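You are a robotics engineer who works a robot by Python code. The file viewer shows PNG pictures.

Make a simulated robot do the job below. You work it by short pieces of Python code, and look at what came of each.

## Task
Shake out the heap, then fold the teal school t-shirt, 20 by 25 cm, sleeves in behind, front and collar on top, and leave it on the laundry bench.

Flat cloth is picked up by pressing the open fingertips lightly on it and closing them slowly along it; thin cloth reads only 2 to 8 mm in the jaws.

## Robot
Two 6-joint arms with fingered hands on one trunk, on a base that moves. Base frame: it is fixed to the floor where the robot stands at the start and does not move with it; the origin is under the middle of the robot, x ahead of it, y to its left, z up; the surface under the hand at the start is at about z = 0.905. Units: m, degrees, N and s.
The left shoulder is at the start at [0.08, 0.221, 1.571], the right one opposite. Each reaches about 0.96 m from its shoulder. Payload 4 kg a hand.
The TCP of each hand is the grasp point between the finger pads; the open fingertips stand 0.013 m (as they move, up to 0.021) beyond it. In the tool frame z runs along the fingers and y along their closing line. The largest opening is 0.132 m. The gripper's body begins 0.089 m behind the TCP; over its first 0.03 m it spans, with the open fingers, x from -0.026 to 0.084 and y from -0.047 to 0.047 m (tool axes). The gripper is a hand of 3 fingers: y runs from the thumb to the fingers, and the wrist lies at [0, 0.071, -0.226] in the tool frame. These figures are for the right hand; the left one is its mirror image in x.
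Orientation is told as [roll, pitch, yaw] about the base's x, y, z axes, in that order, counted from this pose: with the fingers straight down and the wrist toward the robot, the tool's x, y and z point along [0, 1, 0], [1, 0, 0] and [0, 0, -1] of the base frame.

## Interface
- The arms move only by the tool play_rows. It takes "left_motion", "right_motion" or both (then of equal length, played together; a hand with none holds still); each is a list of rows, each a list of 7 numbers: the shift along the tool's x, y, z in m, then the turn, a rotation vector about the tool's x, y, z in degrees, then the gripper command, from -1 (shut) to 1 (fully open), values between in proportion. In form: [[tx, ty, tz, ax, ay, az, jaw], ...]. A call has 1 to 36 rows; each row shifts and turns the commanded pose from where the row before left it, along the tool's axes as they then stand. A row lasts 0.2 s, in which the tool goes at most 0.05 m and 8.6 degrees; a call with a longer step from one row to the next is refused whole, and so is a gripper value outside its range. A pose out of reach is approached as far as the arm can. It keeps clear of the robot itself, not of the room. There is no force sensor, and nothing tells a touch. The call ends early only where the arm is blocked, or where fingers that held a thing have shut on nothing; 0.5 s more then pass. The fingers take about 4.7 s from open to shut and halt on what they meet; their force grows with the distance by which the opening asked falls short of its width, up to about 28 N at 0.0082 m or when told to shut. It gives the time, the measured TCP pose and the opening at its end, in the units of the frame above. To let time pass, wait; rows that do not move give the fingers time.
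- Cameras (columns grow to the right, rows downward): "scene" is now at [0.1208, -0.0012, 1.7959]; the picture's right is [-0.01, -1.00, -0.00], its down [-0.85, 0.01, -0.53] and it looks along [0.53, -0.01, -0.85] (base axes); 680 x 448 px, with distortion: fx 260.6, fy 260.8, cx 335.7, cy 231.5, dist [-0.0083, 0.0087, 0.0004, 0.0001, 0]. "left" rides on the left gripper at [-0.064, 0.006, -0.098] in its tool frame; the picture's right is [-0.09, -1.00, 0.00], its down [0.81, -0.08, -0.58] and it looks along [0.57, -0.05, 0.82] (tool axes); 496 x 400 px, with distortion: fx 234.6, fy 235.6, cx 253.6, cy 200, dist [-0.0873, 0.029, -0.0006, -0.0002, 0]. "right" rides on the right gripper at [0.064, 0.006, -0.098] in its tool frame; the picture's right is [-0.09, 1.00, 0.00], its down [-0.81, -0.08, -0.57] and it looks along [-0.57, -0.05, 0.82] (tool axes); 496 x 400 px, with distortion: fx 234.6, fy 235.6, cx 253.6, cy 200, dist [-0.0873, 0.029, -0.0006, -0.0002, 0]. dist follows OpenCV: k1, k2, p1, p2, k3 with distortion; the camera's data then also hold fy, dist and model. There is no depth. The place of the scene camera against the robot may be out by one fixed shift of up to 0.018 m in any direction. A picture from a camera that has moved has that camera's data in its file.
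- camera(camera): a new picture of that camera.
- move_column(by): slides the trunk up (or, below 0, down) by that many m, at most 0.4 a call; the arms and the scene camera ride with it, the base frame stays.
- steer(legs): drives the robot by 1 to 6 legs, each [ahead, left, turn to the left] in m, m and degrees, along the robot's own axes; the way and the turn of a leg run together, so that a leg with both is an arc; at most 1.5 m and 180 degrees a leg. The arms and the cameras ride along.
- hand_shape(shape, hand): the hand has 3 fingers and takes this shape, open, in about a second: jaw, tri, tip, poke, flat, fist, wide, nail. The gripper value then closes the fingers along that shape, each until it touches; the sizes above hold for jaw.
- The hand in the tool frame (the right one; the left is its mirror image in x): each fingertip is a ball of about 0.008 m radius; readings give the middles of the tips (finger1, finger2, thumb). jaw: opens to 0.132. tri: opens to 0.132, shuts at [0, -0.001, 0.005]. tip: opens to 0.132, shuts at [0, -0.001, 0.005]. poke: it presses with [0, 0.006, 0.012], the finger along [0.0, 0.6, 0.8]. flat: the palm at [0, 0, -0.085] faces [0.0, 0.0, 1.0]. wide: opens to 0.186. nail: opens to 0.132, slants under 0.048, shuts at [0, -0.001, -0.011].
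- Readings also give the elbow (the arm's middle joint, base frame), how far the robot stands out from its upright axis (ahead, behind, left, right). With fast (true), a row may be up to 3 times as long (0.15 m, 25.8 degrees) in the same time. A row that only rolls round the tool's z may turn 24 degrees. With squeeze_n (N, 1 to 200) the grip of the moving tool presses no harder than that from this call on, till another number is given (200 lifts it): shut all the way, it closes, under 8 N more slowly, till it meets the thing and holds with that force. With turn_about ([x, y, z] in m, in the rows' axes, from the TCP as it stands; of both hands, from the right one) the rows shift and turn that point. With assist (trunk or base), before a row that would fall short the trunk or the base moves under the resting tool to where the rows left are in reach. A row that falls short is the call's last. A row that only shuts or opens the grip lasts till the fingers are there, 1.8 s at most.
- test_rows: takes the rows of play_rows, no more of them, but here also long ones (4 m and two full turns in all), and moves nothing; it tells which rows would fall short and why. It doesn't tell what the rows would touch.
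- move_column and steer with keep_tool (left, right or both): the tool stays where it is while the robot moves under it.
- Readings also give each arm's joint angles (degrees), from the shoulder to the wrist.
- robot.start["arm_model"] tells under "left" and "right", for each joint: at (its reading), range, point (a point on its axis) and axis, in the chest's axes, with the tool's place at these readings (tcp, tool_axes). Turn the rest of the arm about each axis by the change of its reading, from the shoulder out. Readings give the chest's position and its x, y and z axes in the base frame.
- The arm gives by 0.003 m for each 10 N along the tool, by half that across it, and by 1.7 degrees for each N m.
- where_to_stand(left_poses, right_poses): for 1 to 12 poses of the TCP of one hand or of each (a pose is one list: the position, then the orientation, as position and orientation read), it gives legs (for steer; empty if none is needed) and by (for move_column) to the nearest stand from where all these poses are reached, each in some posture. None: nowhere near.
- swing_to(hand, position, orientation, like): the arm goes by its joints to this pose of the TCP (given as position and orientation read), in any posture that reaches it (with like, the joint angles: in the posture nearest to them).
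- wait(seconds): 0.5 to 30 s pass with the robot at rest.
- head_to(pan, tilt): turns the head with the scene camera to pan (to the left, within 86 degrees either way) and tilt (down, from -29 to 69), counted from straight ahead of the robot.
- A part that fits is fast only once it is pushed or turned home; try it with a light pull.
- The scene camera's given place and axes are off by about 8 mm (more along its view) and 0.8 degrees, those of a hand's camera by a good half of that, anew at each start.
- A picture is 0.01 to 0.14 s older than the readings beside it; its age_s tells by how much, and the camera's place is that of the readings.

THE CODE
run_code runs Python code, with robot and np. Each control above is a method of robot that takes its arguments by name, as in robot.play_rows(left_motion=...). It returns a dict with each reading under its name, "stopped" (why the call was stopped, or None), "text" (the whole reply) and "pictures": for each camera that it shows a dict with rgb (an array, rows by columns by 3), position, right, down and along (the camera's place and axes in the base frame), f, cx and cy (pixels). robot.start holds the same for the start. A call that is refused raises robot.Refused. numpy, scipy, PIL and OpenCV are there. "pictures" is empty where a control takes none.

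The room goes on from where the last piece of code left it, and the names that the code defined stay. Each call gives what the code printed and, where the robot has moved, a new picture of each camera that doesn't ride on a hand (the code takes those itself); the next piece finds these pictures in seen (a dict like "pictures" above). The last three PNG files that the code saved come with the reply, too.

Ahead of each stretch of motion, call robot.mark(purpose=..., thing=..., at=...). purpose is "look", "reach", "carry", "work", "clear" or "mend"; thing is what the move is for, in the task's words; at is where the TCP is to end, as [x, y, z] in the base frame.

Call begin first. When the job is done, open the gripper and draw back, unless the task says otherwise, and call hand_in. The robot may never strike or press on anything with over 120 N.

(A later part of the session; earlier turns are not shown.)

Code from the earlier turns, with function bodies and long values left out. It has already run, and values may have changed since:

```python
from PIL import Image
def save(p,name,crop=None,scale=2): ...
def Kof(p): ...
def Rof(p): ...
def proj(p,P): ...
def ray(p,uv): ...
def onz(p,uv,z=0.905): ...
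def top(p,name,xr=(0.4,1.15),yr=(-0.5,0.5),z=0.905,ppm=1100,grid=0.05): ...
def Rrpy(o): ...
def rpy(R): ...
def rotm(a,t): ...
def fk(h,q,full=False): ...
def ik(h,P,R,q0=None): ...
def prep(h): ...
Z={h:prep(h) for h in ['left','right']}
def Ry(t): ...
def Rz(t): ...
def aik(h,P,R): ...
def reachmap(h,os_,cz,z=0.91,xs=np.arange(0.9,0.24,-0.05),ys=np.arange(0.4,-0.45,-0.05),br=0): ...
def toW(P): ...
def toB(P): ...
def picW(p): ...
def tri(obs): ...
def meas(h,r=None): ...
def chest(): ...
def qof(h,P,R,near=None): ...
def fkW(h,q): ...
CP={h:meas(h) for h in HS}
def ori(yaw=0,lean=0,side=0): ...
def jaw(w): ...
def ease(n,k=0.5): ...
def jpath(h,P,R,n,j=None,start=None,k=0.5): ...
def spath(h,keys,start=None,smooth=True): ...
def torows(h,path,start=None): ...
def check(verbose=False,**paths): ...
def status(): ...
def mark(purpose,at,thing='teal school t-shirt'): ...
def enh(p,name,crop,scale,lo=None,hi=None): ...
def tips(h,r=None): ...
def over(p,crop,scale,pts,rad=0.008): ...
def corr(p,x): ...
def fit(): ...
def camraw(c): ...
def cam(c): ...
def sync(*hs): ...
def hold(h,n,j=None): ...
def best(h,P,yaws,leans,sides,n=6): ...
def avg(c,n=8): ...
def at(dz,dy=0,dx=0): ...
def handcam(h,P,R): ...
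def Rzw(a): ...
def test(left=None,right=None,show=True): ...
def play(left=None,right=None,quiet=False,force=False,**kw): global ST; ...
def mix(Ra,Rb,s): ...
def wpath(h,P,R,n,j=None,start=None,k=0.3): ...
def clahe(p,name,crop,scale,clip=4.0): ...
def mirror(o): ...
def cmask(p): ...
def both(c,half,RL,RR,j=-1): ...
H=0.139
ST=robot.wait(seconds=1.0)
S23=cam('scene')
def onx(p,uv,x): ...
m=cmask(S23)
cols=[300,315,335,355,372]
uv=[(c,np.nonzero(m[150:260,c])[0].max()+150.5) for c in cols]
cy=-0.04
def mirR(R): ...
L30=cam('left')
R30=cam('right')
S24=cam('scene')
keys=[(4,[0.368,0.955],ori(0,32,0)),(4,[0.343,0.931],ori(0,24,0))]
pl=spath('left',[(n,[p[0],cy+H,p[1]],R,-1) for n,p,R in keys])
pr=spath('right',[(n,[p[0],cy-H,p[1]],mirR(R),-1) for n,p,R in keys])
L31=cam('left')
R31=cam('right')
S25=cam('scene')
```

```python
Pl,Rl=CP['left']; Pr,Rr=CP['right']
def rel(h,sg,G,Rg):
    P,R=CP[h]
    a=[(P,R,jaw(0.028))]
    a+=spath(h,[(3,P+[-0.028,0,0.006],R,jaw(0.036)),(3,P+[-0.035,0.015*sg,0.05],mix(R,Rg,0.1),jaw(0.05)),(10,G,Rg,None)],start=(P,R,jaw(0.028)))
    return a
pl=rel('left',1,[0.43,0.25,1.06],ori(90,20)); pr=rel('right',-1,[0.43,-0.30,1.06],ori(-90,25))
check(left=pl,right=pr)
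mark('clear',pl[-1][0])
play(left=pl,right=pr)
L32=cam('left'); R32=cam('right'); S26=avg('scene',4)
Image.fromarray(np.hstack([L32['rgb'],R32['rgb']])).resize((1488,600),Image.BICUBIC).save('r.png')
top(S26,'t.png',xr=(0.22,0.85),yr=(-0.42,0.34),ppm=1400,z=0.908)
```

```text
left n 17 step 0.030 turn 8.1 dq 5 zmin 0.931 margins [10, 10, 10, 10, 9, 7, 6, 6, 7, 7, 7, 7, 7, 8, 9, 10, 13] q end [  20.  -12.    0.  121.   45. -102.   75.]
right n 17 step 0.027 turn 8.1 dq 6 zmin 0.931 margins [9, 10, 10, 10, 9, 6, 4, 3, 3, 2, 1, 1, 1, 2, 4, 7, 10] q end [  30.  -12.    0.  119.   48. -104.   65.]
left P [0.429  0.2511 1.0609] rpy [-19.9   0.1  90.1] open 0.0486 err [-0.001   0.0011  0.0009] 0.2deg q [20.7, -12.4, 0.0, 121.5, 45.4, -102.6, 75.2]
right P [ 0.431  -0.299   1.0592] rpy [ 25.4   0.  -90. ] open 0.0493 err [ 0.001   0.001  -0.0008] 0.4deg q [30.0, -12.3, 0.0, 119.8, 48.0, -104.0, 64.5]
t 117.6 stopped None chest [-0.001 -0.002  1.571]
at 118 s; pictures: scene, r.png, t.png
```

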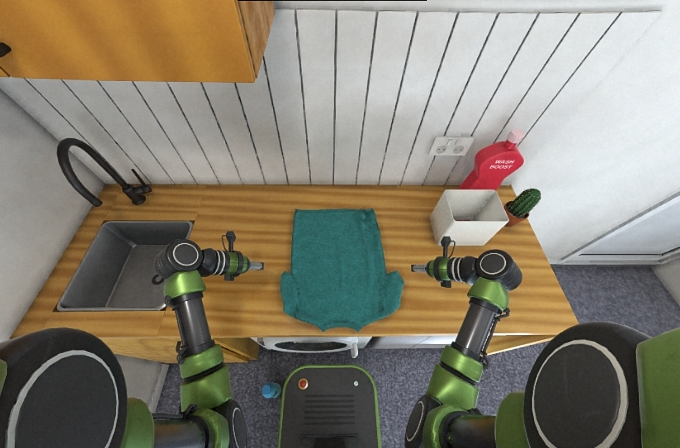

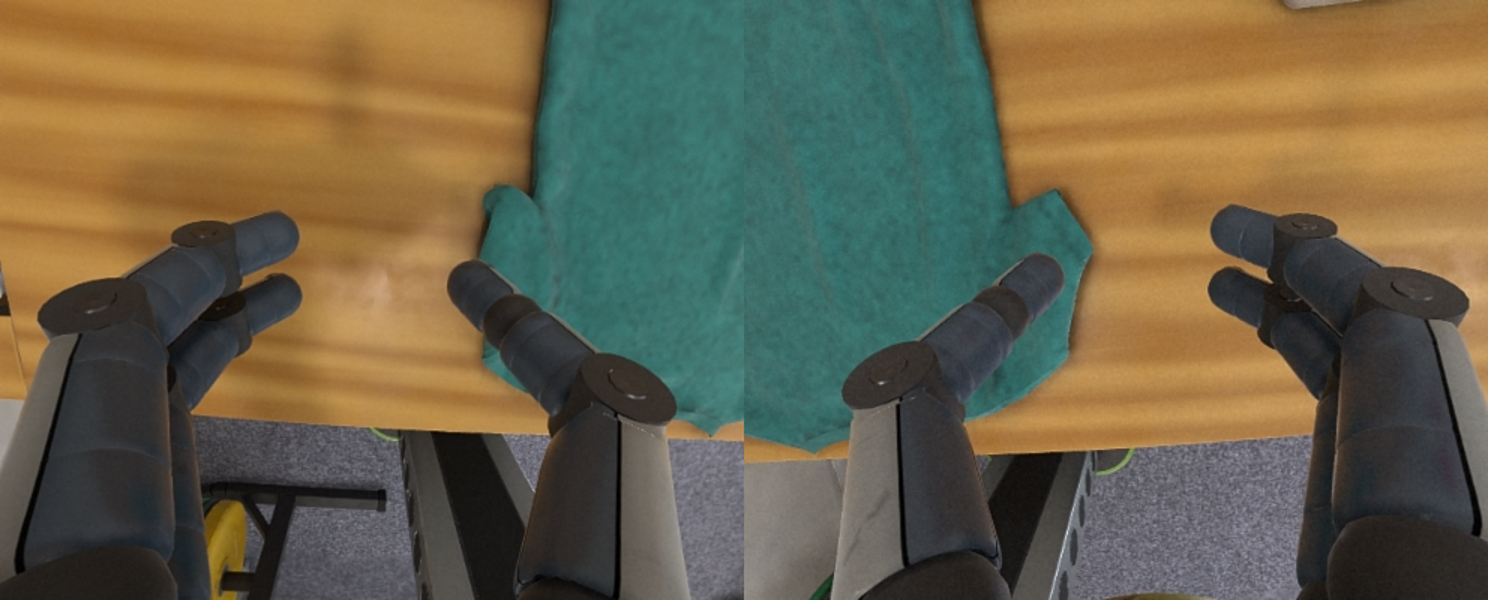

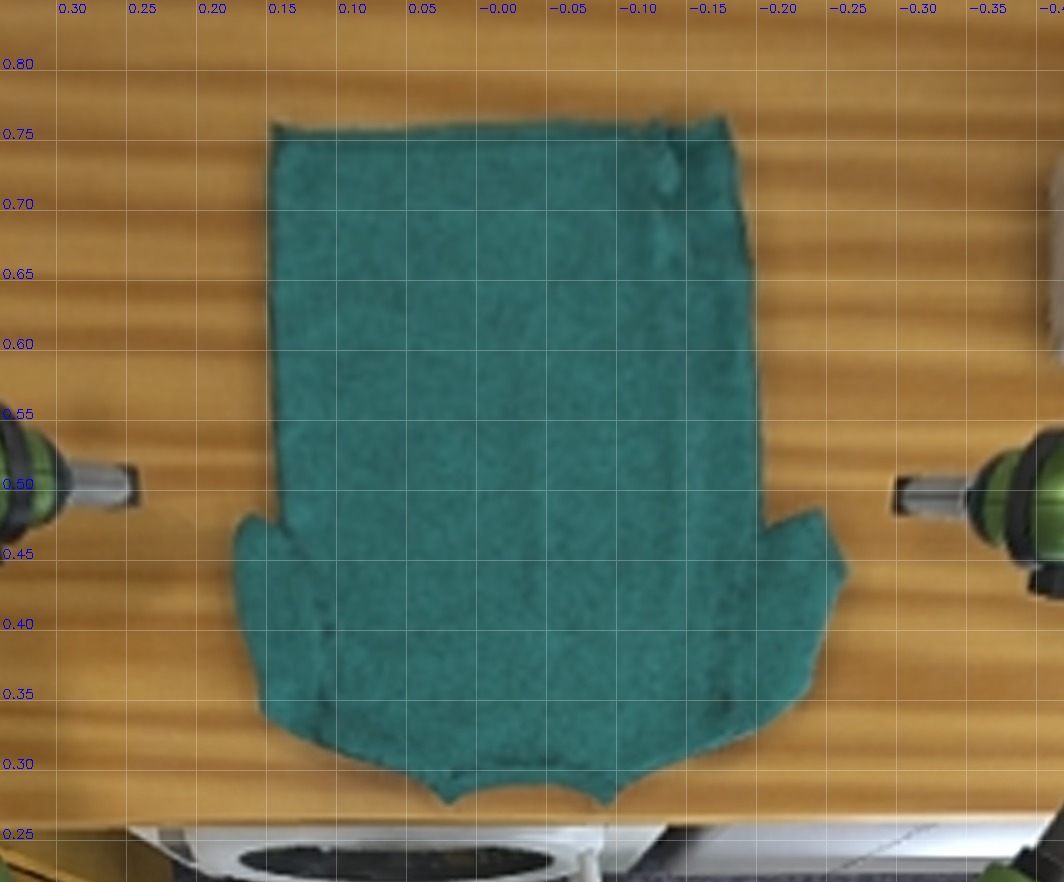

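```python
def armpts(h,P,R,c=None,near=None):
    c0,C=chest(); c=c0 if c is None else np.array(c,float)
    s=aik(h,C.T@(np.array(P)-c),C.T@R)
    if not s: return None,-99,None
    q,m=s[0]; _,_,pts=fk(h,q,True)
    sh,el,wr=[c+C@pts[i] for i in (1,2,4)]
    sg=-1 if h=='left' else 1
    return [sh,el,wr,P+R@np.array([0,0,-0.125]),np.array(P,float),P+R@np.array([0.066*sg,0,-0.10])],m,q
def segd(a,b,c,d):
    s=np.linspace(0,1,15)[:,None]; A=a+(b-a)*s; B=c+(d-c)*s
    return np.linalg.norm(A[:,None]-B[None],axis=2).min()
SEG=[(0,1,0.06),(1,2,0.052),(2,3,0.05),(3,4,0.04),(3,5,0.02)]
def clear(A,B): return min(segd(A[i],A[j],B[k],B[l])-r-s for i,j,r in SEG for k,l,s in SEG)
for side,far,near,sg,pf,pn,ef,en in [('L','left','right',1,0.138,0.15,-0.005,-0.025),('R','right','left',-1,-0.18,-0.235,-0.065,-0.02)]:
  for by in ([0] if side=='L' else [0,-0.08,-0.16]):
    for cz in [1.47,1.42,1.37,1.33]:
        out=[]
        for lean in [0,8,16]:
            res=[]
            for yf,yn in [(pf,pn),(ef,en)]:
                A,m1,_=armpts(far,np.array([0.72,yf,0.92]),ori(90*sg,lean),[0,by,cz]); B,m2,_=armpts(near,np.array([0.40,yn,0.92]),ori(-90*sg,0),[0,by,cz])
                res.append((int(m1),int(m2),None if A is None or B is None else round(clear(A,B),3)))
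            out.append(res)
        print(side,by,cz,str(out).replace('np.float64',''))
```

```text
L 0 1.47 [[(-99, 40, None), (-99, 26, None)], [(29, 40, (0.043)), (15, 26, (0.128))], [(39, 40, (0.023)), (32, 26, (0.101))]]
L 0 1.42 [[(25, 33, (0.035)), (7, 19, (0.138))], [(29, 33, (0.015)), (31, 19, (0.101))], [(32, 33, (0.001)), (43, 19, (0.081))]]
L 0 1.37 [[(20, 26, (0.004)), (25, 12, (0.103))], [(22, 26, (-0.009)), (33, 12, (0.08))], [(26, 26, (-0.02)), (36, 12, (0.066))]]
L 0 1.33 [[(16, 20, (-0.018)), (27, 7, (0.083))], [(18, 20, (-0.026)), (28, 7, (0.068))], [(22, 20, (-0.034)), (32, 7, (0.058))]]
R 0 1.47 [[(-99, 35, None), (-99, 30, None)], [(29, 35, (-0.008)), (26, 30, (0.116))], [(36, 35, (-0.026)), (39, 30, (0.095))]]
R 0 1.42 [[(25, 31, (-0.019)), (21, 23, (0.116))], [(26, 31, (-0.036)), (34, 23, (0.09))], [(29, 31, (-0.049)), (37, 23, (0.075))]]
R 0 1.37 [[(18, 28, (-0.047)), (25, 16, (0.084))], [(20, 28, (-0.06)), (27, 16, (0.07))], [(23, 28, (-0.07)), (31, 16, (0.06))]]
R 0 1.33 [[(13, 25, (-0.068)), (21, 11, (0.066))], [(16, 25, (-0.077)), (23, 11, (0.06))], [(19, 25, (-0.086)), (26, 11, (0.053))]]
R -0.08 1.47 [[(-99, 39, None), (-99, 23, None)], [(28, 39, (0.021)), (13, 23, (0.152))], [(40, 39, (0.002)), (31, 23, (0.124))]]
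R -0.08 1.42 [[(24, 33, (0.017)), (1, 16, (0.167))], [(31, 33, (-0.005)), (30, 16, (0.125))], [(34, 33, (-0.02)), (42, 16, (0.106))]]
R -0.08 1.37 [[(23, 26, (-0.014)), (24, 9, (0.127))], [(25, 26, (-0.029)), (34, 9, (0.105))], [(28, 26, (-0.041)), (37, 9, (0.092))]]
R -0.08 1.33 [[(18, 21, (-0.035)), (28, 4, (0.111))], [(20, 21, (-0.046)), (29, 4, (0.095))], [(24, 21, (-0.057)), (32, 4, (0.086))]]
R -0.16 1.47 [[(-99, 34, None), (-99, 14, None)], [(20, 34, (0.058)), (-99, 14, None)], [(35, 34, (0.033)), (13, 14, (0.154))]]
R -0.16 1.42 [[(15, 27, (0.061)), (-99, 8, None)], [(34, 27, (0.03)), (11, 8, (0.164))], [(41, 27, (0.011)), (30, 8, (0.135))]]
R -0.16 1.37 [[(29, 20, (0.028)), (-99, 2, None)], [(31, 20, (0.007)), (27, 2, (0.141))], [(34, 20, (-0.008)), (40, 2, (0.122))]]
R -0.16 1.33 [[(24, 15, (0.005)), (14, -3, (0.156))], [(26, 15, (-0.011)), (34, -3, (0.13))], [(29, 15, (-0.022)), (39, -3, (0.115))]]
at 118 s; pictures: none, as the robot has not moved
```

```python
sync()
DZ=0.135
Rf=ori(90,3,-4); Rn=ori(-90,0,-2)
pl=wpath('left',[0.715,0.14,0.965+DZ],Rf,14,j=jaw(0.032))
pr=spath('right',[(7,[0.42,-0.08,1.085],mix(CP['right'][1],Rn,0.5),None),(7,[0.405,0.158,0.965+DZ],Rn,None)]); pr=[(p,r,jaw(0.034)) for p,r,j in pr]
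check(left=pl,right=pr)
def clr(pl,pr): 
    n=max(len(pl),len(pr)); a=pl+[pl[-1]]*(n-len(pl)); b=pr+[pr[-1]]*(n-len(pr))
    print('clear',[round(float(clear(armpts('left',x[0],x[1])[0],armpts('right',y[0],y[1])[0])),3) for x,y in zip(a,b)])
clr(pl,pr); test(left=pl,right=pr)
```

```text
left n 14 step 0.027 turn 1.4 dq 6 zmin 1.035 margins [13, 13, 14, 15, 16, 16, 17, 18, 19, 20, 21, 21, 22, 23] q end [  1.  43.   0.  52.  44. -92.  91.]
right n 14 step 0.035 turn 1.8 dq 7 zmin 1.064 margins [13, 15, 17, 19, 21, 22, 23, 24, 24, 25, 25, 26, 27, 28] q end [-44.  15.   0. 100.  27. -86. 139.]
clear [0.297, 0.31, 0.321, 0.322, 0.31, 0.284, 0.249, 0.21, 0.171, 0.132, 0.094, 0.061, 0.032, 0.004]
every row is in reach
left fingertips at the last pose, as now bent (base frame): [[1.004, -0.001, 1.094], [0.981, 0.005, 1.091], [0.977, -0.063, 1.099]]
right fingertips at the last pose, as now bent (base frame): [[0.693, 0.022, 1.096], [0.67, 0.028, 1.095], [0.697, 0.09, 1.095]]
at 118 s; pictures: scene
```

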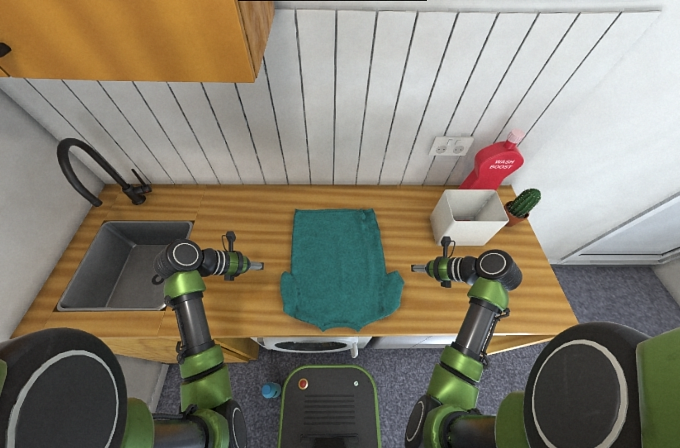

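```python
DZ=0.12
Rf=ori(90,5,-4); Rn=ori(-90,0,-1)
for z,yn in [(0.96,0.138),(0.92,0.157)]:
    A,m1,q1=armpts('left',np.array([0.715,0.14,z]),Rf,[0,0,1.571-DZ]); B,m2,q2=armpts('right',np.array([0.405,yn,z]),Rn,[0,0,1.571-DZ]); print(z,m1,m2,clear(A,B),np.round(q1))
for P,R in [([0.715,0.005,0.925],ori(90,10,0)),([0.715,-0.02,0.93],ori(90,12,0))]: print(armpts('left',np.array(P),R,[0,0,1.571-DZ])[1])
pl=spath('left',[(14,[0.715,0.14,0.96+DZ],Rf,None)]); pl=[(p,r,jaw(0.032)) for p,r,j in pl]
pr=spath('right',[(7,[0.42,-0.09,1.075],mix(CP['right'][1],Rn,0.5),None),(7,[0.405,0.138,0.96+DZ],Rn,None)]); pr=[(p,r,jaw(0.034)) for p,r,j in pr]
check(left=pl,right=pr); clr(pl,pr)
mark('reach',[0.715,0.14,0.96])
play(left=pl,right=pr)
ST=robot.move_column(by=-DZ); sync(); status()
L33=cam('left'); R33=cam('right'); S27=cam('scene')
Image.fromarray(np.hstack([L33['rgb'],R33['rgb']])).resize((1488,600),Image.BICUBIC).save('r.png')
```

```text
0.96 26.171587521284764 30.3445589354765 0.028790150179933457 [  0.  42.   0.  52.  44. -89.  89.]
0.92 29.749080881073155 37.33514248905183 0.035334182480521656 [  0.  43.   0.  43.  45. -83.  83.]
32.91414483415398
34.26762787975182
left n 14 step 0.022 turn 1.1 dq 9 zmin 1.062 margins [13, 13, 14, 14, 14, 15, 16, 16, 17, 18, 20, 21, 23, 26] q end [  1.  42.   0.  51.  44. -89.  88.]
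right n 14 step 0.034 turn 1.8 dq 6 zmin 1.062 margins [13, 15, 17, 19, 21, 22, 23, 24, 25, 26, 27, 28, 29, 30] q end [-41.  11.   0. 101.  28. -84. 136.]
clear [0.299, 0.31, 0.321, 0.313, 0.282, 0.253, 0.227, 0.201, 0.174, 0.138, 0.104, 0.073, 0.048, 0.029]
left P [0.7149 0.1394 1.0793] rpy [-5.1  3.9 89.9] open 0.0311 err [-0.0001 -0.0006 -0.0007] 0.2deg q [0.5, 40.1, 0.0, 54.9, 43.9, -90.1, 89.6]
right P [0.4063 0.1394 1.0803] rpy [  0.2  -0.9 -90.2] open 0.0347 err [0.0013 0.0014 0.0003] 0.3deg q [-42.2, 10.9, 0.0, 102.0, 27.7, -84.6, 136.7]
t 121.0 stopped None chest [ 0.002 -0.001  1.571]
left P [0.7158 0.1389 0.9605] rpy [-5.1  3.9 89.8] open 0.0311 err [0. 0. 0.] 0.0deg q [0.4, 40.1, 0.0, 55.2, 43.9, -90.2, 89.8]
right P [0.4073 0.1389 0.9605] rpy [  0.1  -1.  -90.2] open 0.0347 err [0. 0. 0.] 0.0deg q [-42.1, 11.0, 0.0, 102.0, 27.7, -84.9, 136.8]
t 123.0 stopped None chest [ 0.002 -0.001  1.451]
at 123 s; pictures: scene, r.png
```

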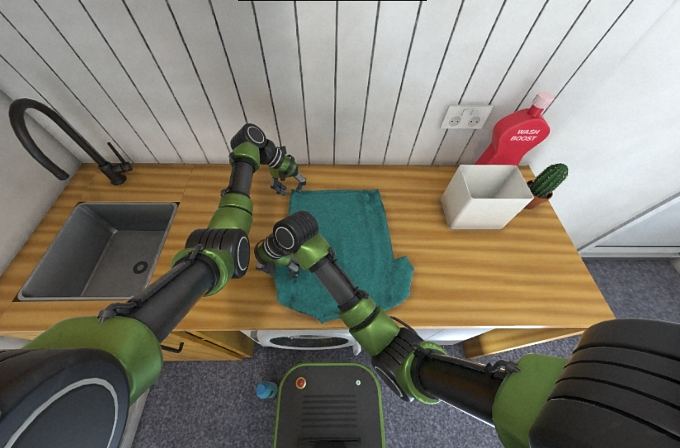

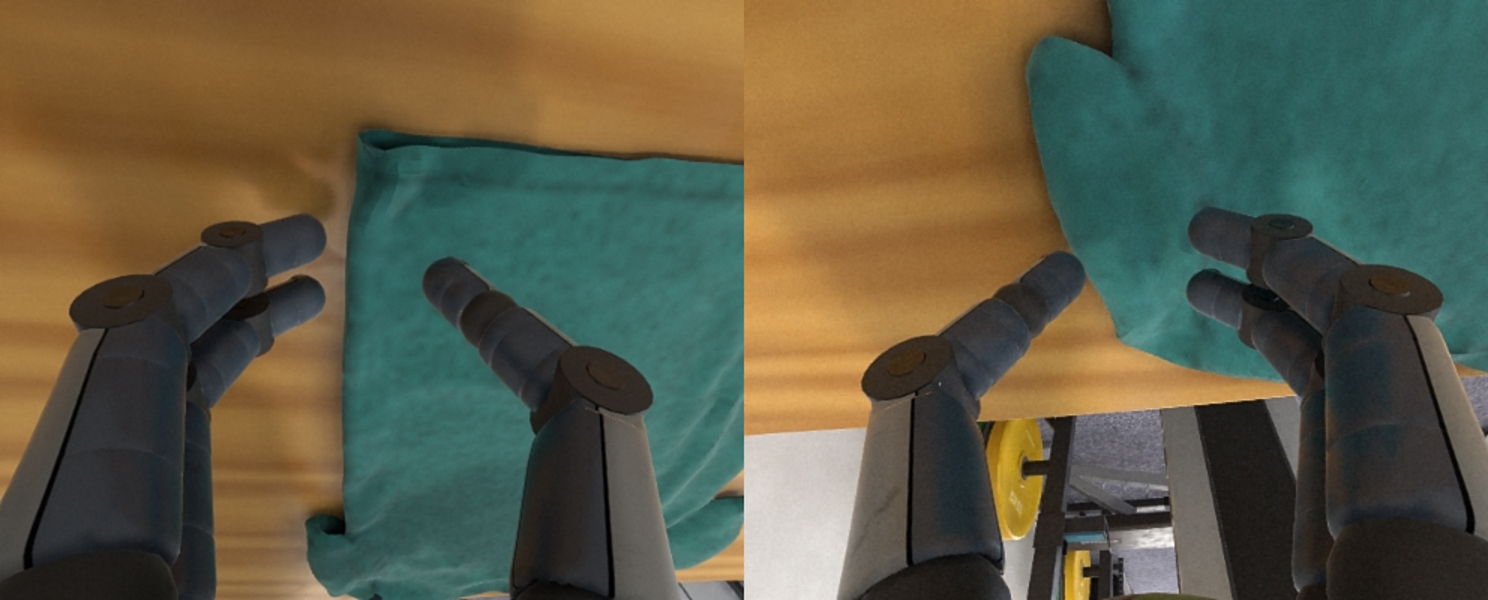

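```python
status()
L33=avg('left',3); R33=avg('right',3)
a=top(L33,None,xr=(0.62,0.80),yr=(0.03,0.21),ppm=3800,z=0.911,grid=0.02)
b=top(R33,None,xr=(0.31,0.49),yr=(0.05,0.23),ppm=3800,z=0.913,grid=0.02)
Image.fromarray(np.hstack([a[:680],b[:680]])).save('t.png')
enh(L33,'l.png',(180,310,300,400),8)
print(tips('left'),tips('right'))
print('hem corner',tri([(L33,(240,88)),(S26,(294.5,208.5))]))
print('sleeve tip',tri([(R33,(203,24)),(L32,(335,123))]),'shoulder kink',tri([(R33,(249,225)),(L32,(322,238))]))
```

```text
left P [0.7158 0.1389 0.9605] rpy [-5.1  3.9 89.8] open 0.0311 err [0. 0. 0.] 0.0deg q [0.4, 40.1, 0.0, 55.2, 43.9, -90.2, 89.8]
right P [0.4073 0.1389 0.9605] rpy [  0.1  -1.  -90.2] open 0.0347 err [0. 0. 0.] 0.0deg q [-42.1, 11.0, 0.0, 102.0, 27.7, -84.9, 136.8]
t 123.0 stopped None chest [ 0.002 -0.001  1.451]
[[0.7279 0.1624 0.9555]
 [0.7036 0.1624 0.9515]
 [0.7157 0.1134 0.9588]] [[0.4198 0.114  0.9553]
 [0.3953 0.1142 0.9555]
 [0.4076 0.1654 0.9567]]
hem corner (array([0.756 , 0.1455, 0.9159]), [0.0006, 0.0006])
sleeve tip (array([0.4761, 0.1612, 0.9184]), [0.0008, 0.0008]) shoulder kink (array([0.3433, 0.1527, 0.9176]), [0.0, 0.0])
at 123 s; pictures: t.png, l.png
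```

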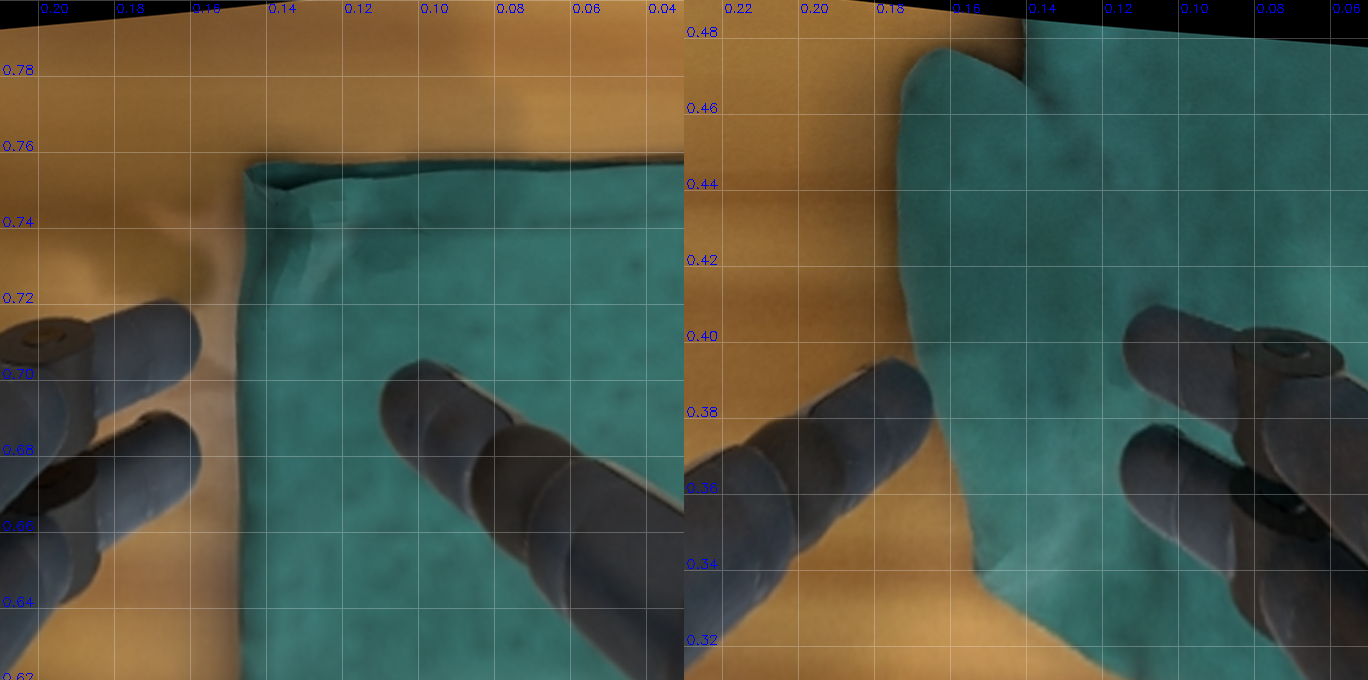

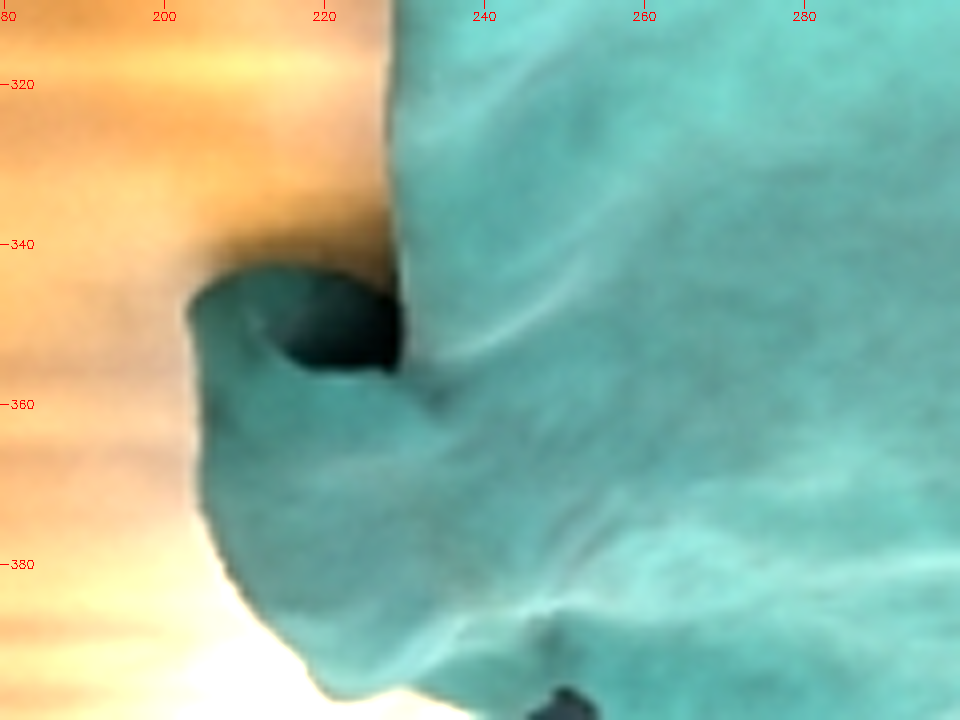

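```python
sync()
Rf=ori(90,3,-2); Rn=ori(-90,0,-5)
pl=spath('left',[(3,[0.720,0.142,0.928],Rf,None),(3,[0.720,0.142,0.9165],None,None)])
pr=spath('right',[(3,[0.403,0.161,0.942],Rn,None),(3,[0.403,0.162,0.9215],None,None)])
check(left=pl,right=pr); clr(pl,pr)
mark('reach',[0.72,0.142,0.9165])
play(left=pl,right=pr); print(tips('left'),tips('right'))
L34=cam('left'); R34=cam('right')
Image.fromarray(np.hstack([L34['rgb'],R34['rgb']])).resize((1488,600),Image.BICUBIC).save('r.png')
```

```text
left n 6 step 0.014 turn 0.9 dq 7 zmin 0.916 margins [27, 29, 27, 25, 24, 23] q end [  0.  46.   0.  37.  43. -82.  83.]
right n 6 step 0.012 turn 1.3 dq 3 zmin 0.921 margins [31, 31, 32, 33, 34, 35] q end [-45.  14.   0.  92.  24. -80. 137.]
clear [0.018, 0.013, 0.011, 0.013, 0.016, 0.02]
left P [0.7199 0.1425 0.9201] rpy [-3.   1.7 90. ] open 0.0318 err [-0.0001  0.0005  0.0036] 0.3deg q [0.0, 44.8, 0.0, 40.2, 42.0, -83.9, 84.6]
right P [0.402  0.1627 0.9226] rpy [ -0.2  -4.8 -90.2] open 0.0347 err [-0.001   0.0007  0.0011] 0.4deg q [-45.8, 13.6, 0.0, 92.5, 24.1, -80.2, 137.5]
t 124.7 stopped None chest [-0.    -0.001  1.451]
[[0.7318 0.1662 0.9156]
 [0.709  0.1666 0.9142]
 [0.7197 0.1171 0.9174]] [[0.4145 0.1374 0.919 ]
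 [0.39   0.1376 0.9193]
 [0.4021 0.1887 0.9163]]
at 125 s; pictures: scene, r.png
```

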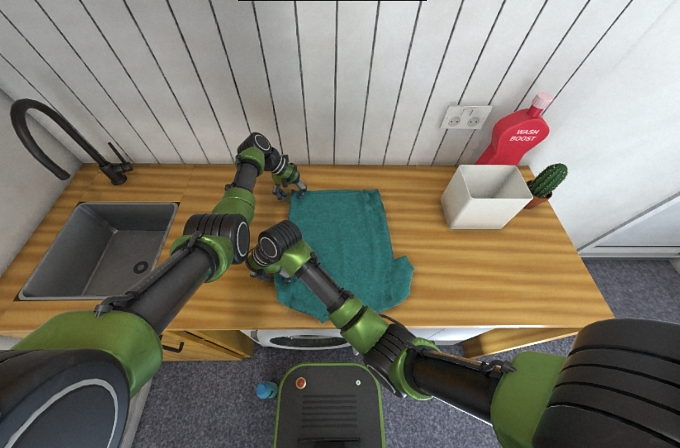

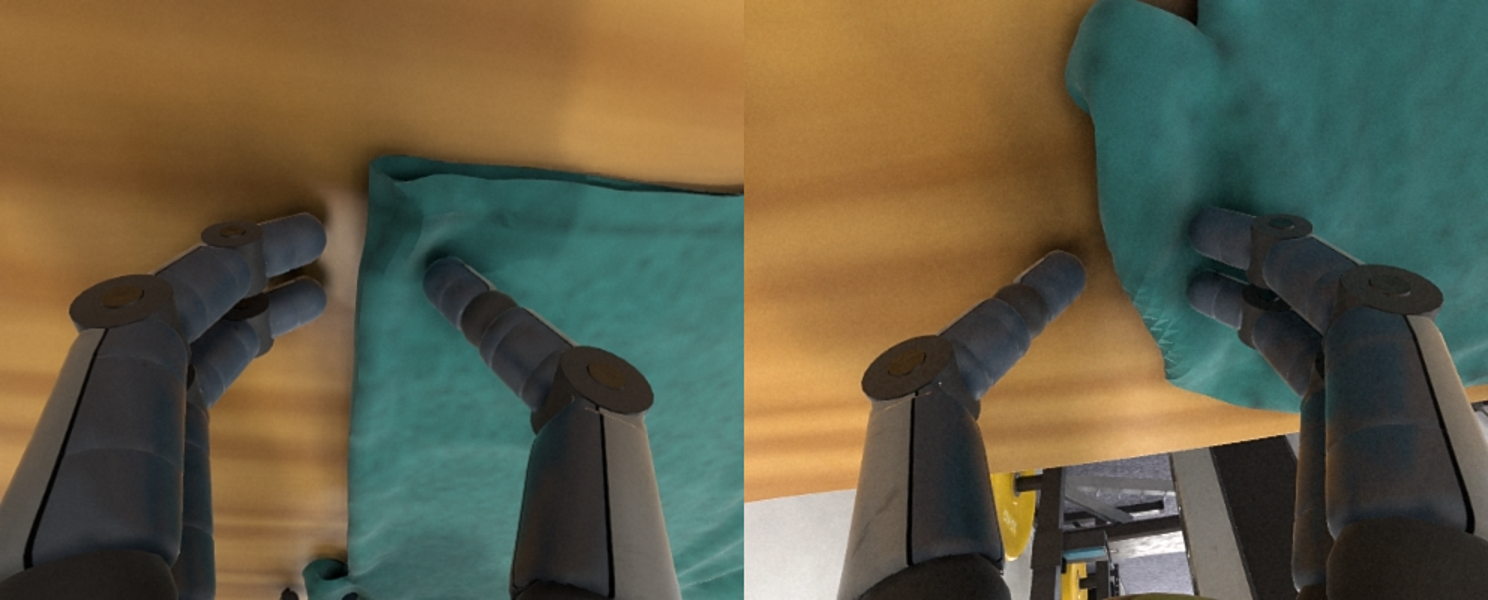

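```python
pl=[(p,r,-1) for p,r,j in spath('left',[(6,[0.720,0.135,0.9175],None,None)])]
pr=[(p,r,-1) for p,r,j in spath('right',[(2,[0.403,0.158,0.920],None,None),(4,[0.403,0.148,0.920],None,None)])]
pl+=pl[-1:]; pr+=pr[-1:]
mark('work',[0.72,0.135,0.9175])
play(left=pl,right=pr); print(ST['left_fingertips'],ST['right_fingertips']); print(tips('left'),tips('right'))
L35=cam('left'); R35=cam('right')
Image.fromarray(np.hstack([L35['rgb'],R35['rgb']])).resize((1488,600),Image.BICUBIC).save('r.png')
```

```text
left P [0.721  0.1359 0.9206] rpy [-3.2  2.  89.9] open 0.0 err [0.001  0.0009 0.0031] 0.2deg q [-0.5, 45.0, 0.0, 39.9, 42.2, -83.5, 84.8]
right P [0.4023 0.1484 0.923 ] rpy [ -0.2  -4.9 -90.2] open 0.0 err [-0.0007  0.0004  0.003 ] 0.3deg q [-44.6, 12.2, 0.0, 94.6, 24.4, -81.3, 136.7]
t 126.8 stopped None chest [-0.    -0.001  1.451]
[[-0.012, 0.0042, 0.006], [0.0116, 0.005, 0.0058], [-0.0003, -0.01, 0.0046]] [[0.0122, 0.0069, 0.0064], [-0.0119, 0.0063, 0.006], [0.0, -0.0071, 0.0054]]
[[0.7333 0.1399 0.9151]
 [0.7097 0.1407 0.914 ]
 [0.7215 0.1257 0.9164]] [[0.4145 0.1409 0.9172]
 [0.3904 0.1416 0.9176]
 [0.4023 0.155  0.917 ]]
at 127 s; pictures: scene, r.png
```

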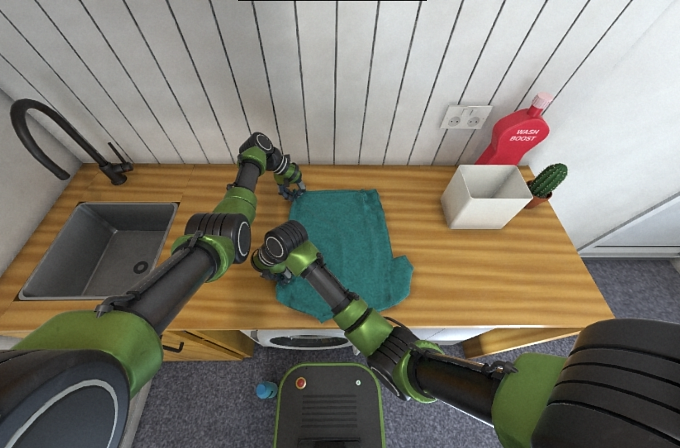

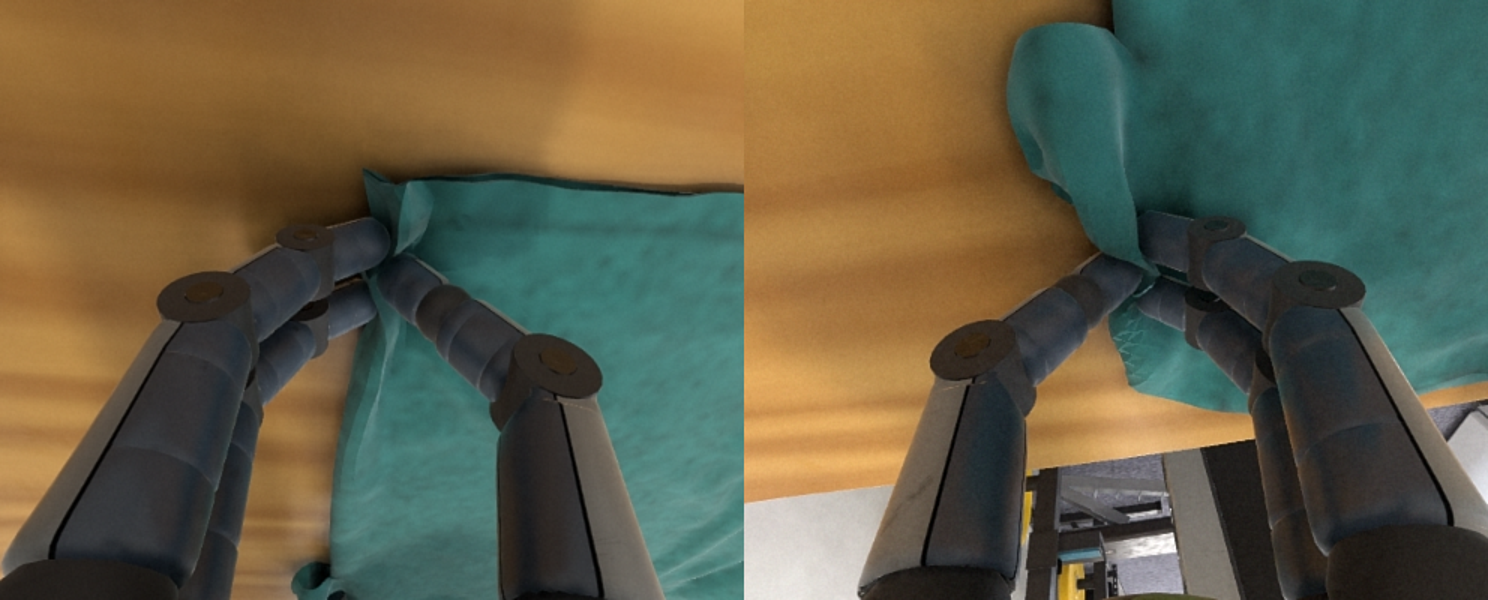

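```python
def arc(x0,y0,y1,z0,z1,hgt,R0_,R1,n,x1=None):
    out=[]; x1=x0 if x1 is None else x1
    for i in range(1,n+1):
        s=i/n; a=np.pi*s; u=(1-np.cos(a))/2
        out.append((np.array([x0+(x1-x0)*u,y0+(y1-y0)*u,z0+(z1-z0)*u+hgt*np.sin(a)]),mix(R0_,R1,u),-1))
    return out
AL=arc(0.721,0.135,0.030,0.9205,0.929,0.036,CP['left'][1],ori(90,13,10),14)
AR=arc(0.403,0.148,-0.006,0.923,0.933,0.055,CP['right'][1],ori(-90,0,18),14)
check(left=AL,right=AR); clr(AL,AR)
mark('work',AL[-1][0])
play(left=AL[:6],right=AR[:6]); print(ST['left_fingertips'],ST['right_fingertips'])
L36=cam('left'); R36=cam('right'); S28=cam('scene')
Image.fromarray(np.hstack([L36['rgb'],R36['rgb']])).resize((1488,600),Image.BICUBIC).save('r.png'); save(S28,'s.png',(240,160,440,340),5)
```

```text
left n 14 step 0.012 turn 1.7 dq 3 zmin 0.929 margins [25, 28, 30, 29, 30, 30, 31, 32, 33, 35, 37, 38, 38, 36] q end [-15.  41.   0.  49.  28. -73.  95.]
right n 14 step 0.017 turn 2.6 dq 4 zmin 0.933 margins [32, 30, 29, 28, 27, 26, 26, 26, 26, 26, 26, 26, 27, 28] q end [-13.  -6.   0. 111.  56. -87. 110.]
clear [0.026, 0.024, 0.024, 0.026, 0.031, 0.037, 0.045, 0.055, 0.066, 0.077, 0.088, 0.097, 0.106, 0.112]
left P [0.7208 0.0939 0.9575] rpy [-6.8 -2.7 89.9] open 0.0 err [-0.0002 -0.0003 -0.0014] 0.2deg q [-6.1, 40.6, 0.0, 55.0, 36.6, -85.6, 93.7]
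right P [0.4025 0.0876 0.9802] rpy [ -0.1   3.9 -89.9] open 0.0 err [-0.0005 -0.0006 -0.0003] 0.2deg q [-34.9, 5.0, 0.0, 112.0, 34.7, -88.5, 132.9]
t 128.6 stopped None chest [ 0.002 -0.002  1.451]
[[-0.012, 0.0017, 0.0052], [0.0124, 0.0034, 0.0046], [-0.0001, -0.0082, 0.0034]] [[0.0116, 0.007, 0.0056], [-0.0125, 0.0048, 0.0055], [-0.0006, -0.0061, 0.0056]]
at 129 s; pictures: scene, r.png, s.png
```

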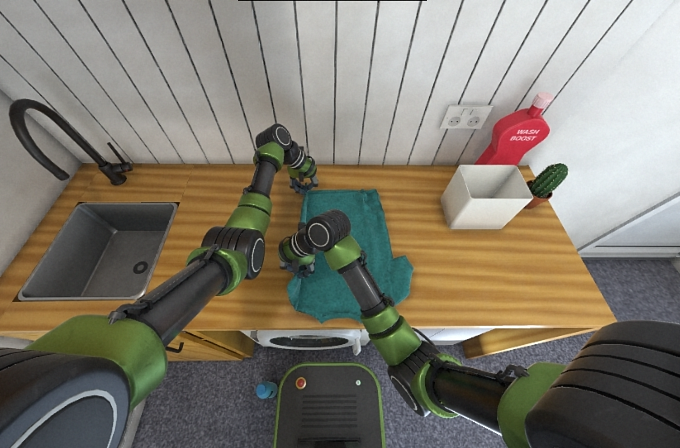

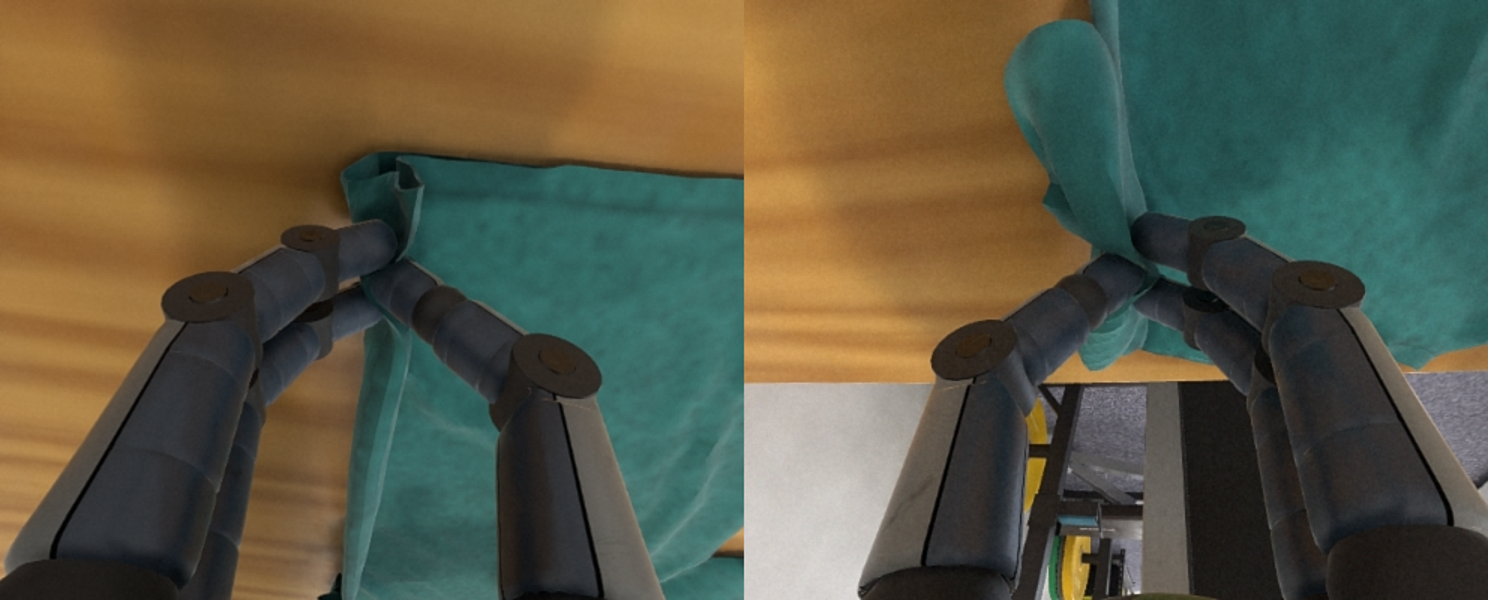

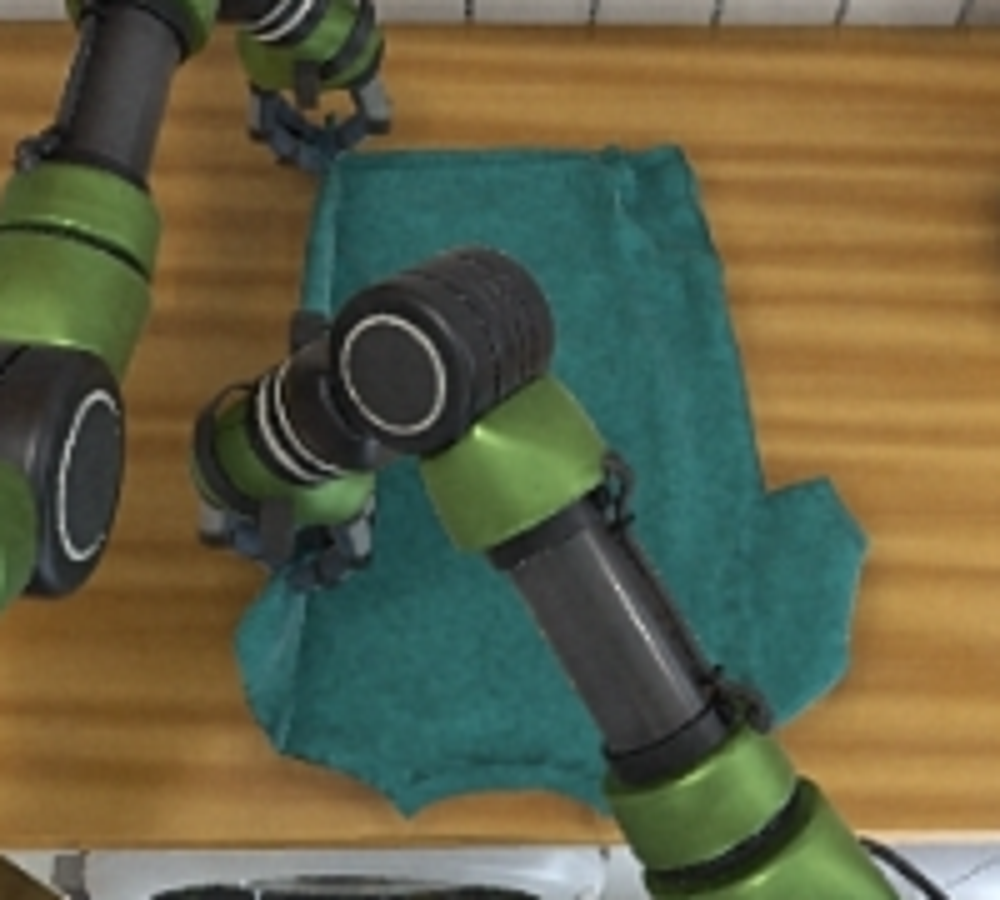

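```python
AL2=spath('left',[(3,[0.721,0.056,0.960],ori(90,10,2),-1),(5,[0.721,0.008,0.931],ori(90,14,10),-1)])
AR2=AR[6:]
check(left=AL2,right=AR2)
play(left=AL2,right=AR2); print(ST['left_fingertips'],ST['right_fingertips'])
L37=cam('left'); R37=cam('right'); S29=cam('scene')
Image.fromarray(np.hstack([L37['rgb'],R37['rgb']])).resize((1488,600),Image.BICUBIC).save('r.png')
top(S29,'t.png',xr=(0.24,0.82),yr=(-0.32,0.22),ppm=1600,z=0.914,grid=0.05)
```

```text
left n 8 step 0.014 turn 1.8 dq 2 zmin 0.931 margins [31, 32, 33, 35, 36, 38, 38, 36] q end [-17.  41.   0.  50.  27. -71.  96.]
right n 8 step 0.017 turn 2.6 dq 4 zmin 0.933 margins [26, 26, 26, 26, 26, 26, 27, 28] q end [-14.  -6.   0. 111.  56. -87. 110.]
left P [0.7205 0.0071 0.9296] rpy [-14.1 -10.2  90.1] open 0.0 err [-0.0005 -0.0009 -0.0014] 0.2deg q [-17.2, 39.8, 0.0, 51.9, 26.4, -72.4, 97.2]
right P [ 0.4026 -0.0075  0.9328] rpy [ -0.2  17.7 -90. ] open 0.0 err [-0.0004 -0.0015 -0.0002] 0.4deg q [-13.9, -6.9, 0.0, 112.2, 55.3, -86.9, 110.3]
t 132.1 stopped None chest [ 0.001 -0.003  1.451]
[[-0.0121, 0.0007, 0.005], [0.0124, 0.0034, 0.0046], [-0.0001, -0.0082, 0.0034]] [[0.0123, 0.0072, 0.005], [-0.0125, 0.0048, 0.0055], [-0.0006, -0.0061, 0.0056]]
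at 132 s; pictures: scene, r.png, t.png
```

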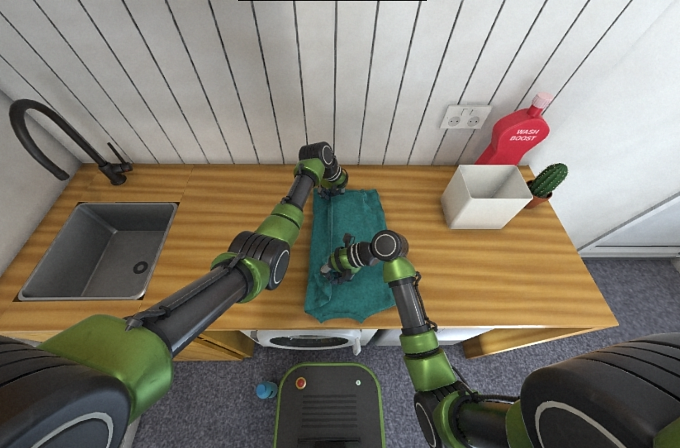

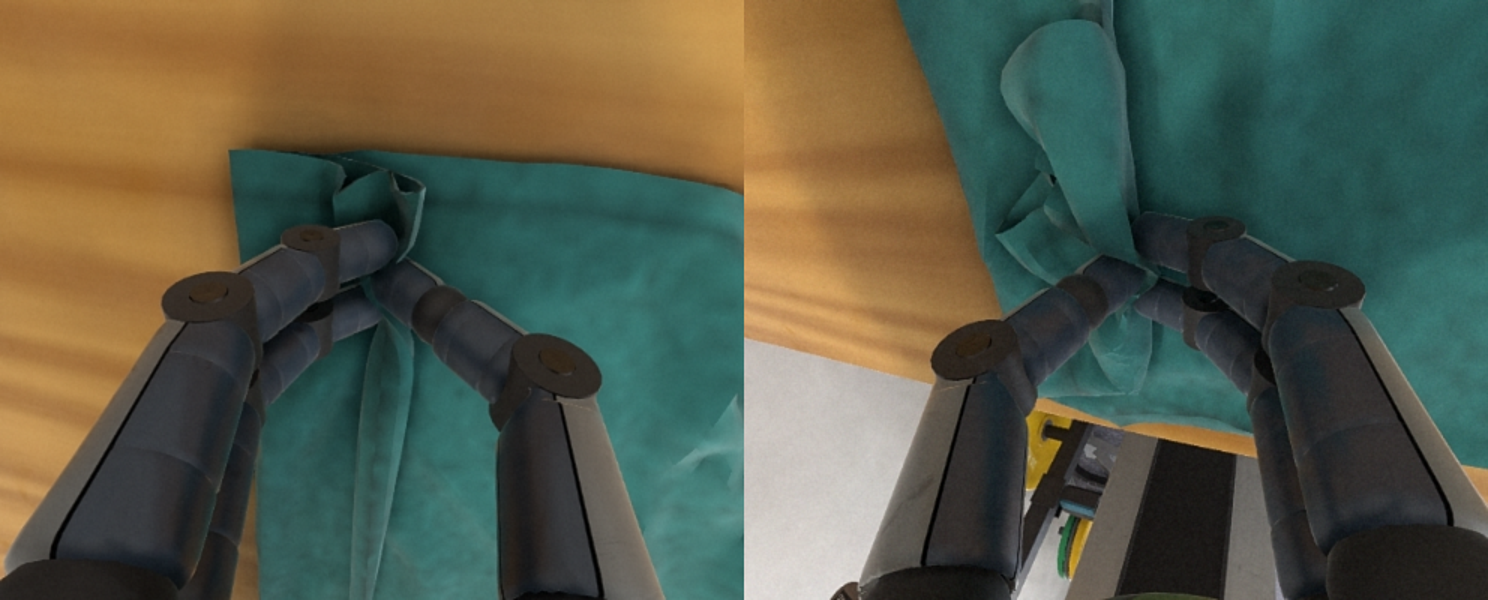

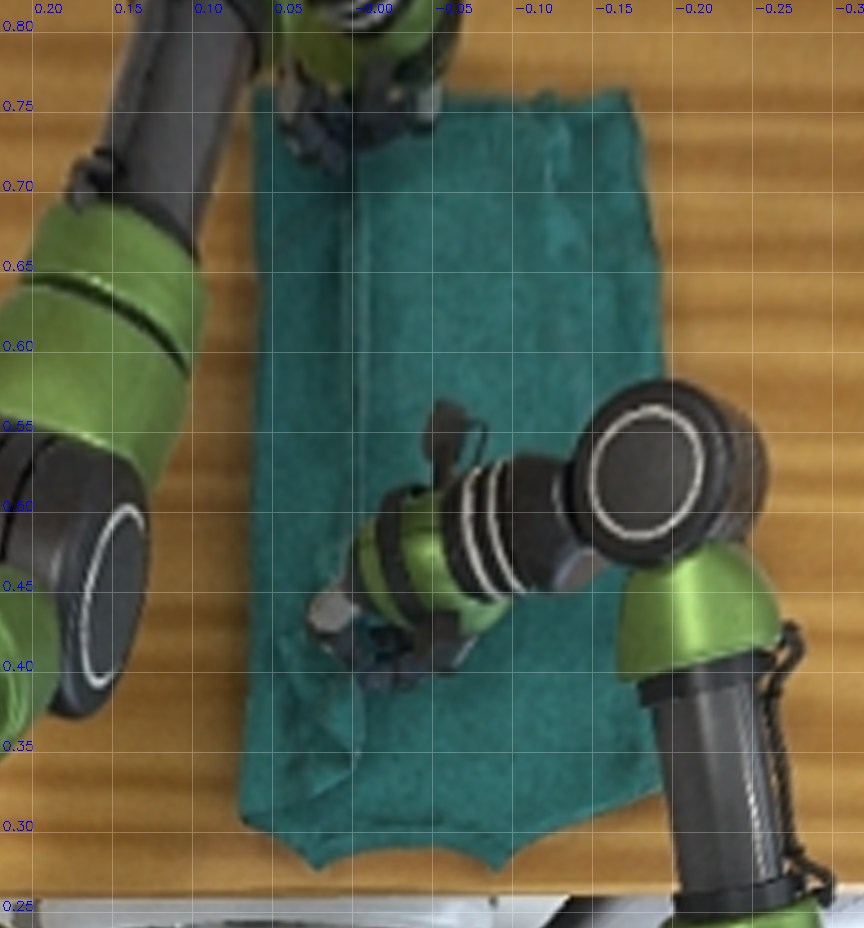

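```python
Pl,Rl=CP['left']; Pr,Rr=CP['right']
pl=spath('left',[(5,Pl+[0,-0.016,0.003],None,None),(3,Pl+[-0.005,-0.022,0.04],None,None),(5,[0.62,0.02,1.04],ori(90,12,0),None)]); pl=[(p,r,jaw(0.034)) for p,r,j in pl]
pr=spath('right',[(5,Pr+[0,-0.016,0.004],None,None),(3,Pr+[0.0,-0.035,0.04],None,None),(5,[0.46,-0.17,1.02],ori(-90,18,12),None)]); pr=[(p,r,jaw(0.034)) for p,r,j in pr]
check(left=pl,right=pr); clr(pl,pr)
mark('clear',pl[-1][0])
play(left=pl,right=pr)
L38=cam('left'); R38=cam('right'); S30=avg('scene',3)
Image.fromarray(np.hstack([L38['rgb'],R38['rgb']])).resize((1488,600),Image.BICUBIC).save('r.png')
top(S30,'t.png',xr=(0.24,0.82),yr=(-0.32,0.22),ppm=1600,z=0.914,grid=0.05)
```

```text
left n 13 step 0.034 turn 2.0 dq 9 zmin 0.931 margins [35, 35, 35, 35, 34, 36, 39, 38, 35, 32, 28, 24, 20] q end [-14.  25.   0.  93.  36. -95. 111.]
right n 13 step 0.041 turn 3.8 dq 5 zmin 0.933 margins [28, 27, 27, 26, 25, 24, 22, 20, 19, 18, 16, 14, 12] q end [  11.   -5.    0.  125.   56. -103.   97.]
clear [0.102, 0.102, 0.103, 0.105, 0.106, 0.105, 0.102, 0.102, 0.112, 0.128, 0.142, 0.148, 0.169]
left P [0.6192 0.019  1.0389] rpy [-12.1  -0.1  90.1] open 0.0335 err [-0.0008 -0.001  -0.0011] 0.2deg q [-14.7, 24.7, 0.0, 94.6, 35.6, -95.1, 111.5]
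right P [ 0.4593 -0.1707  1.0196] rpy [ 17.7  12.2 -90.1] open 0.0338 err [-0.0007 -0.0007 -0.0004] 0.4deg q [11.3, -5.4, 0.0, 126.1, 56.6, -103.1, 96.9]
t 135.9 stopped None chest [ 0.001 -0.003  1.451]
at 136 s; pictures: scene, r.png, t.png
```

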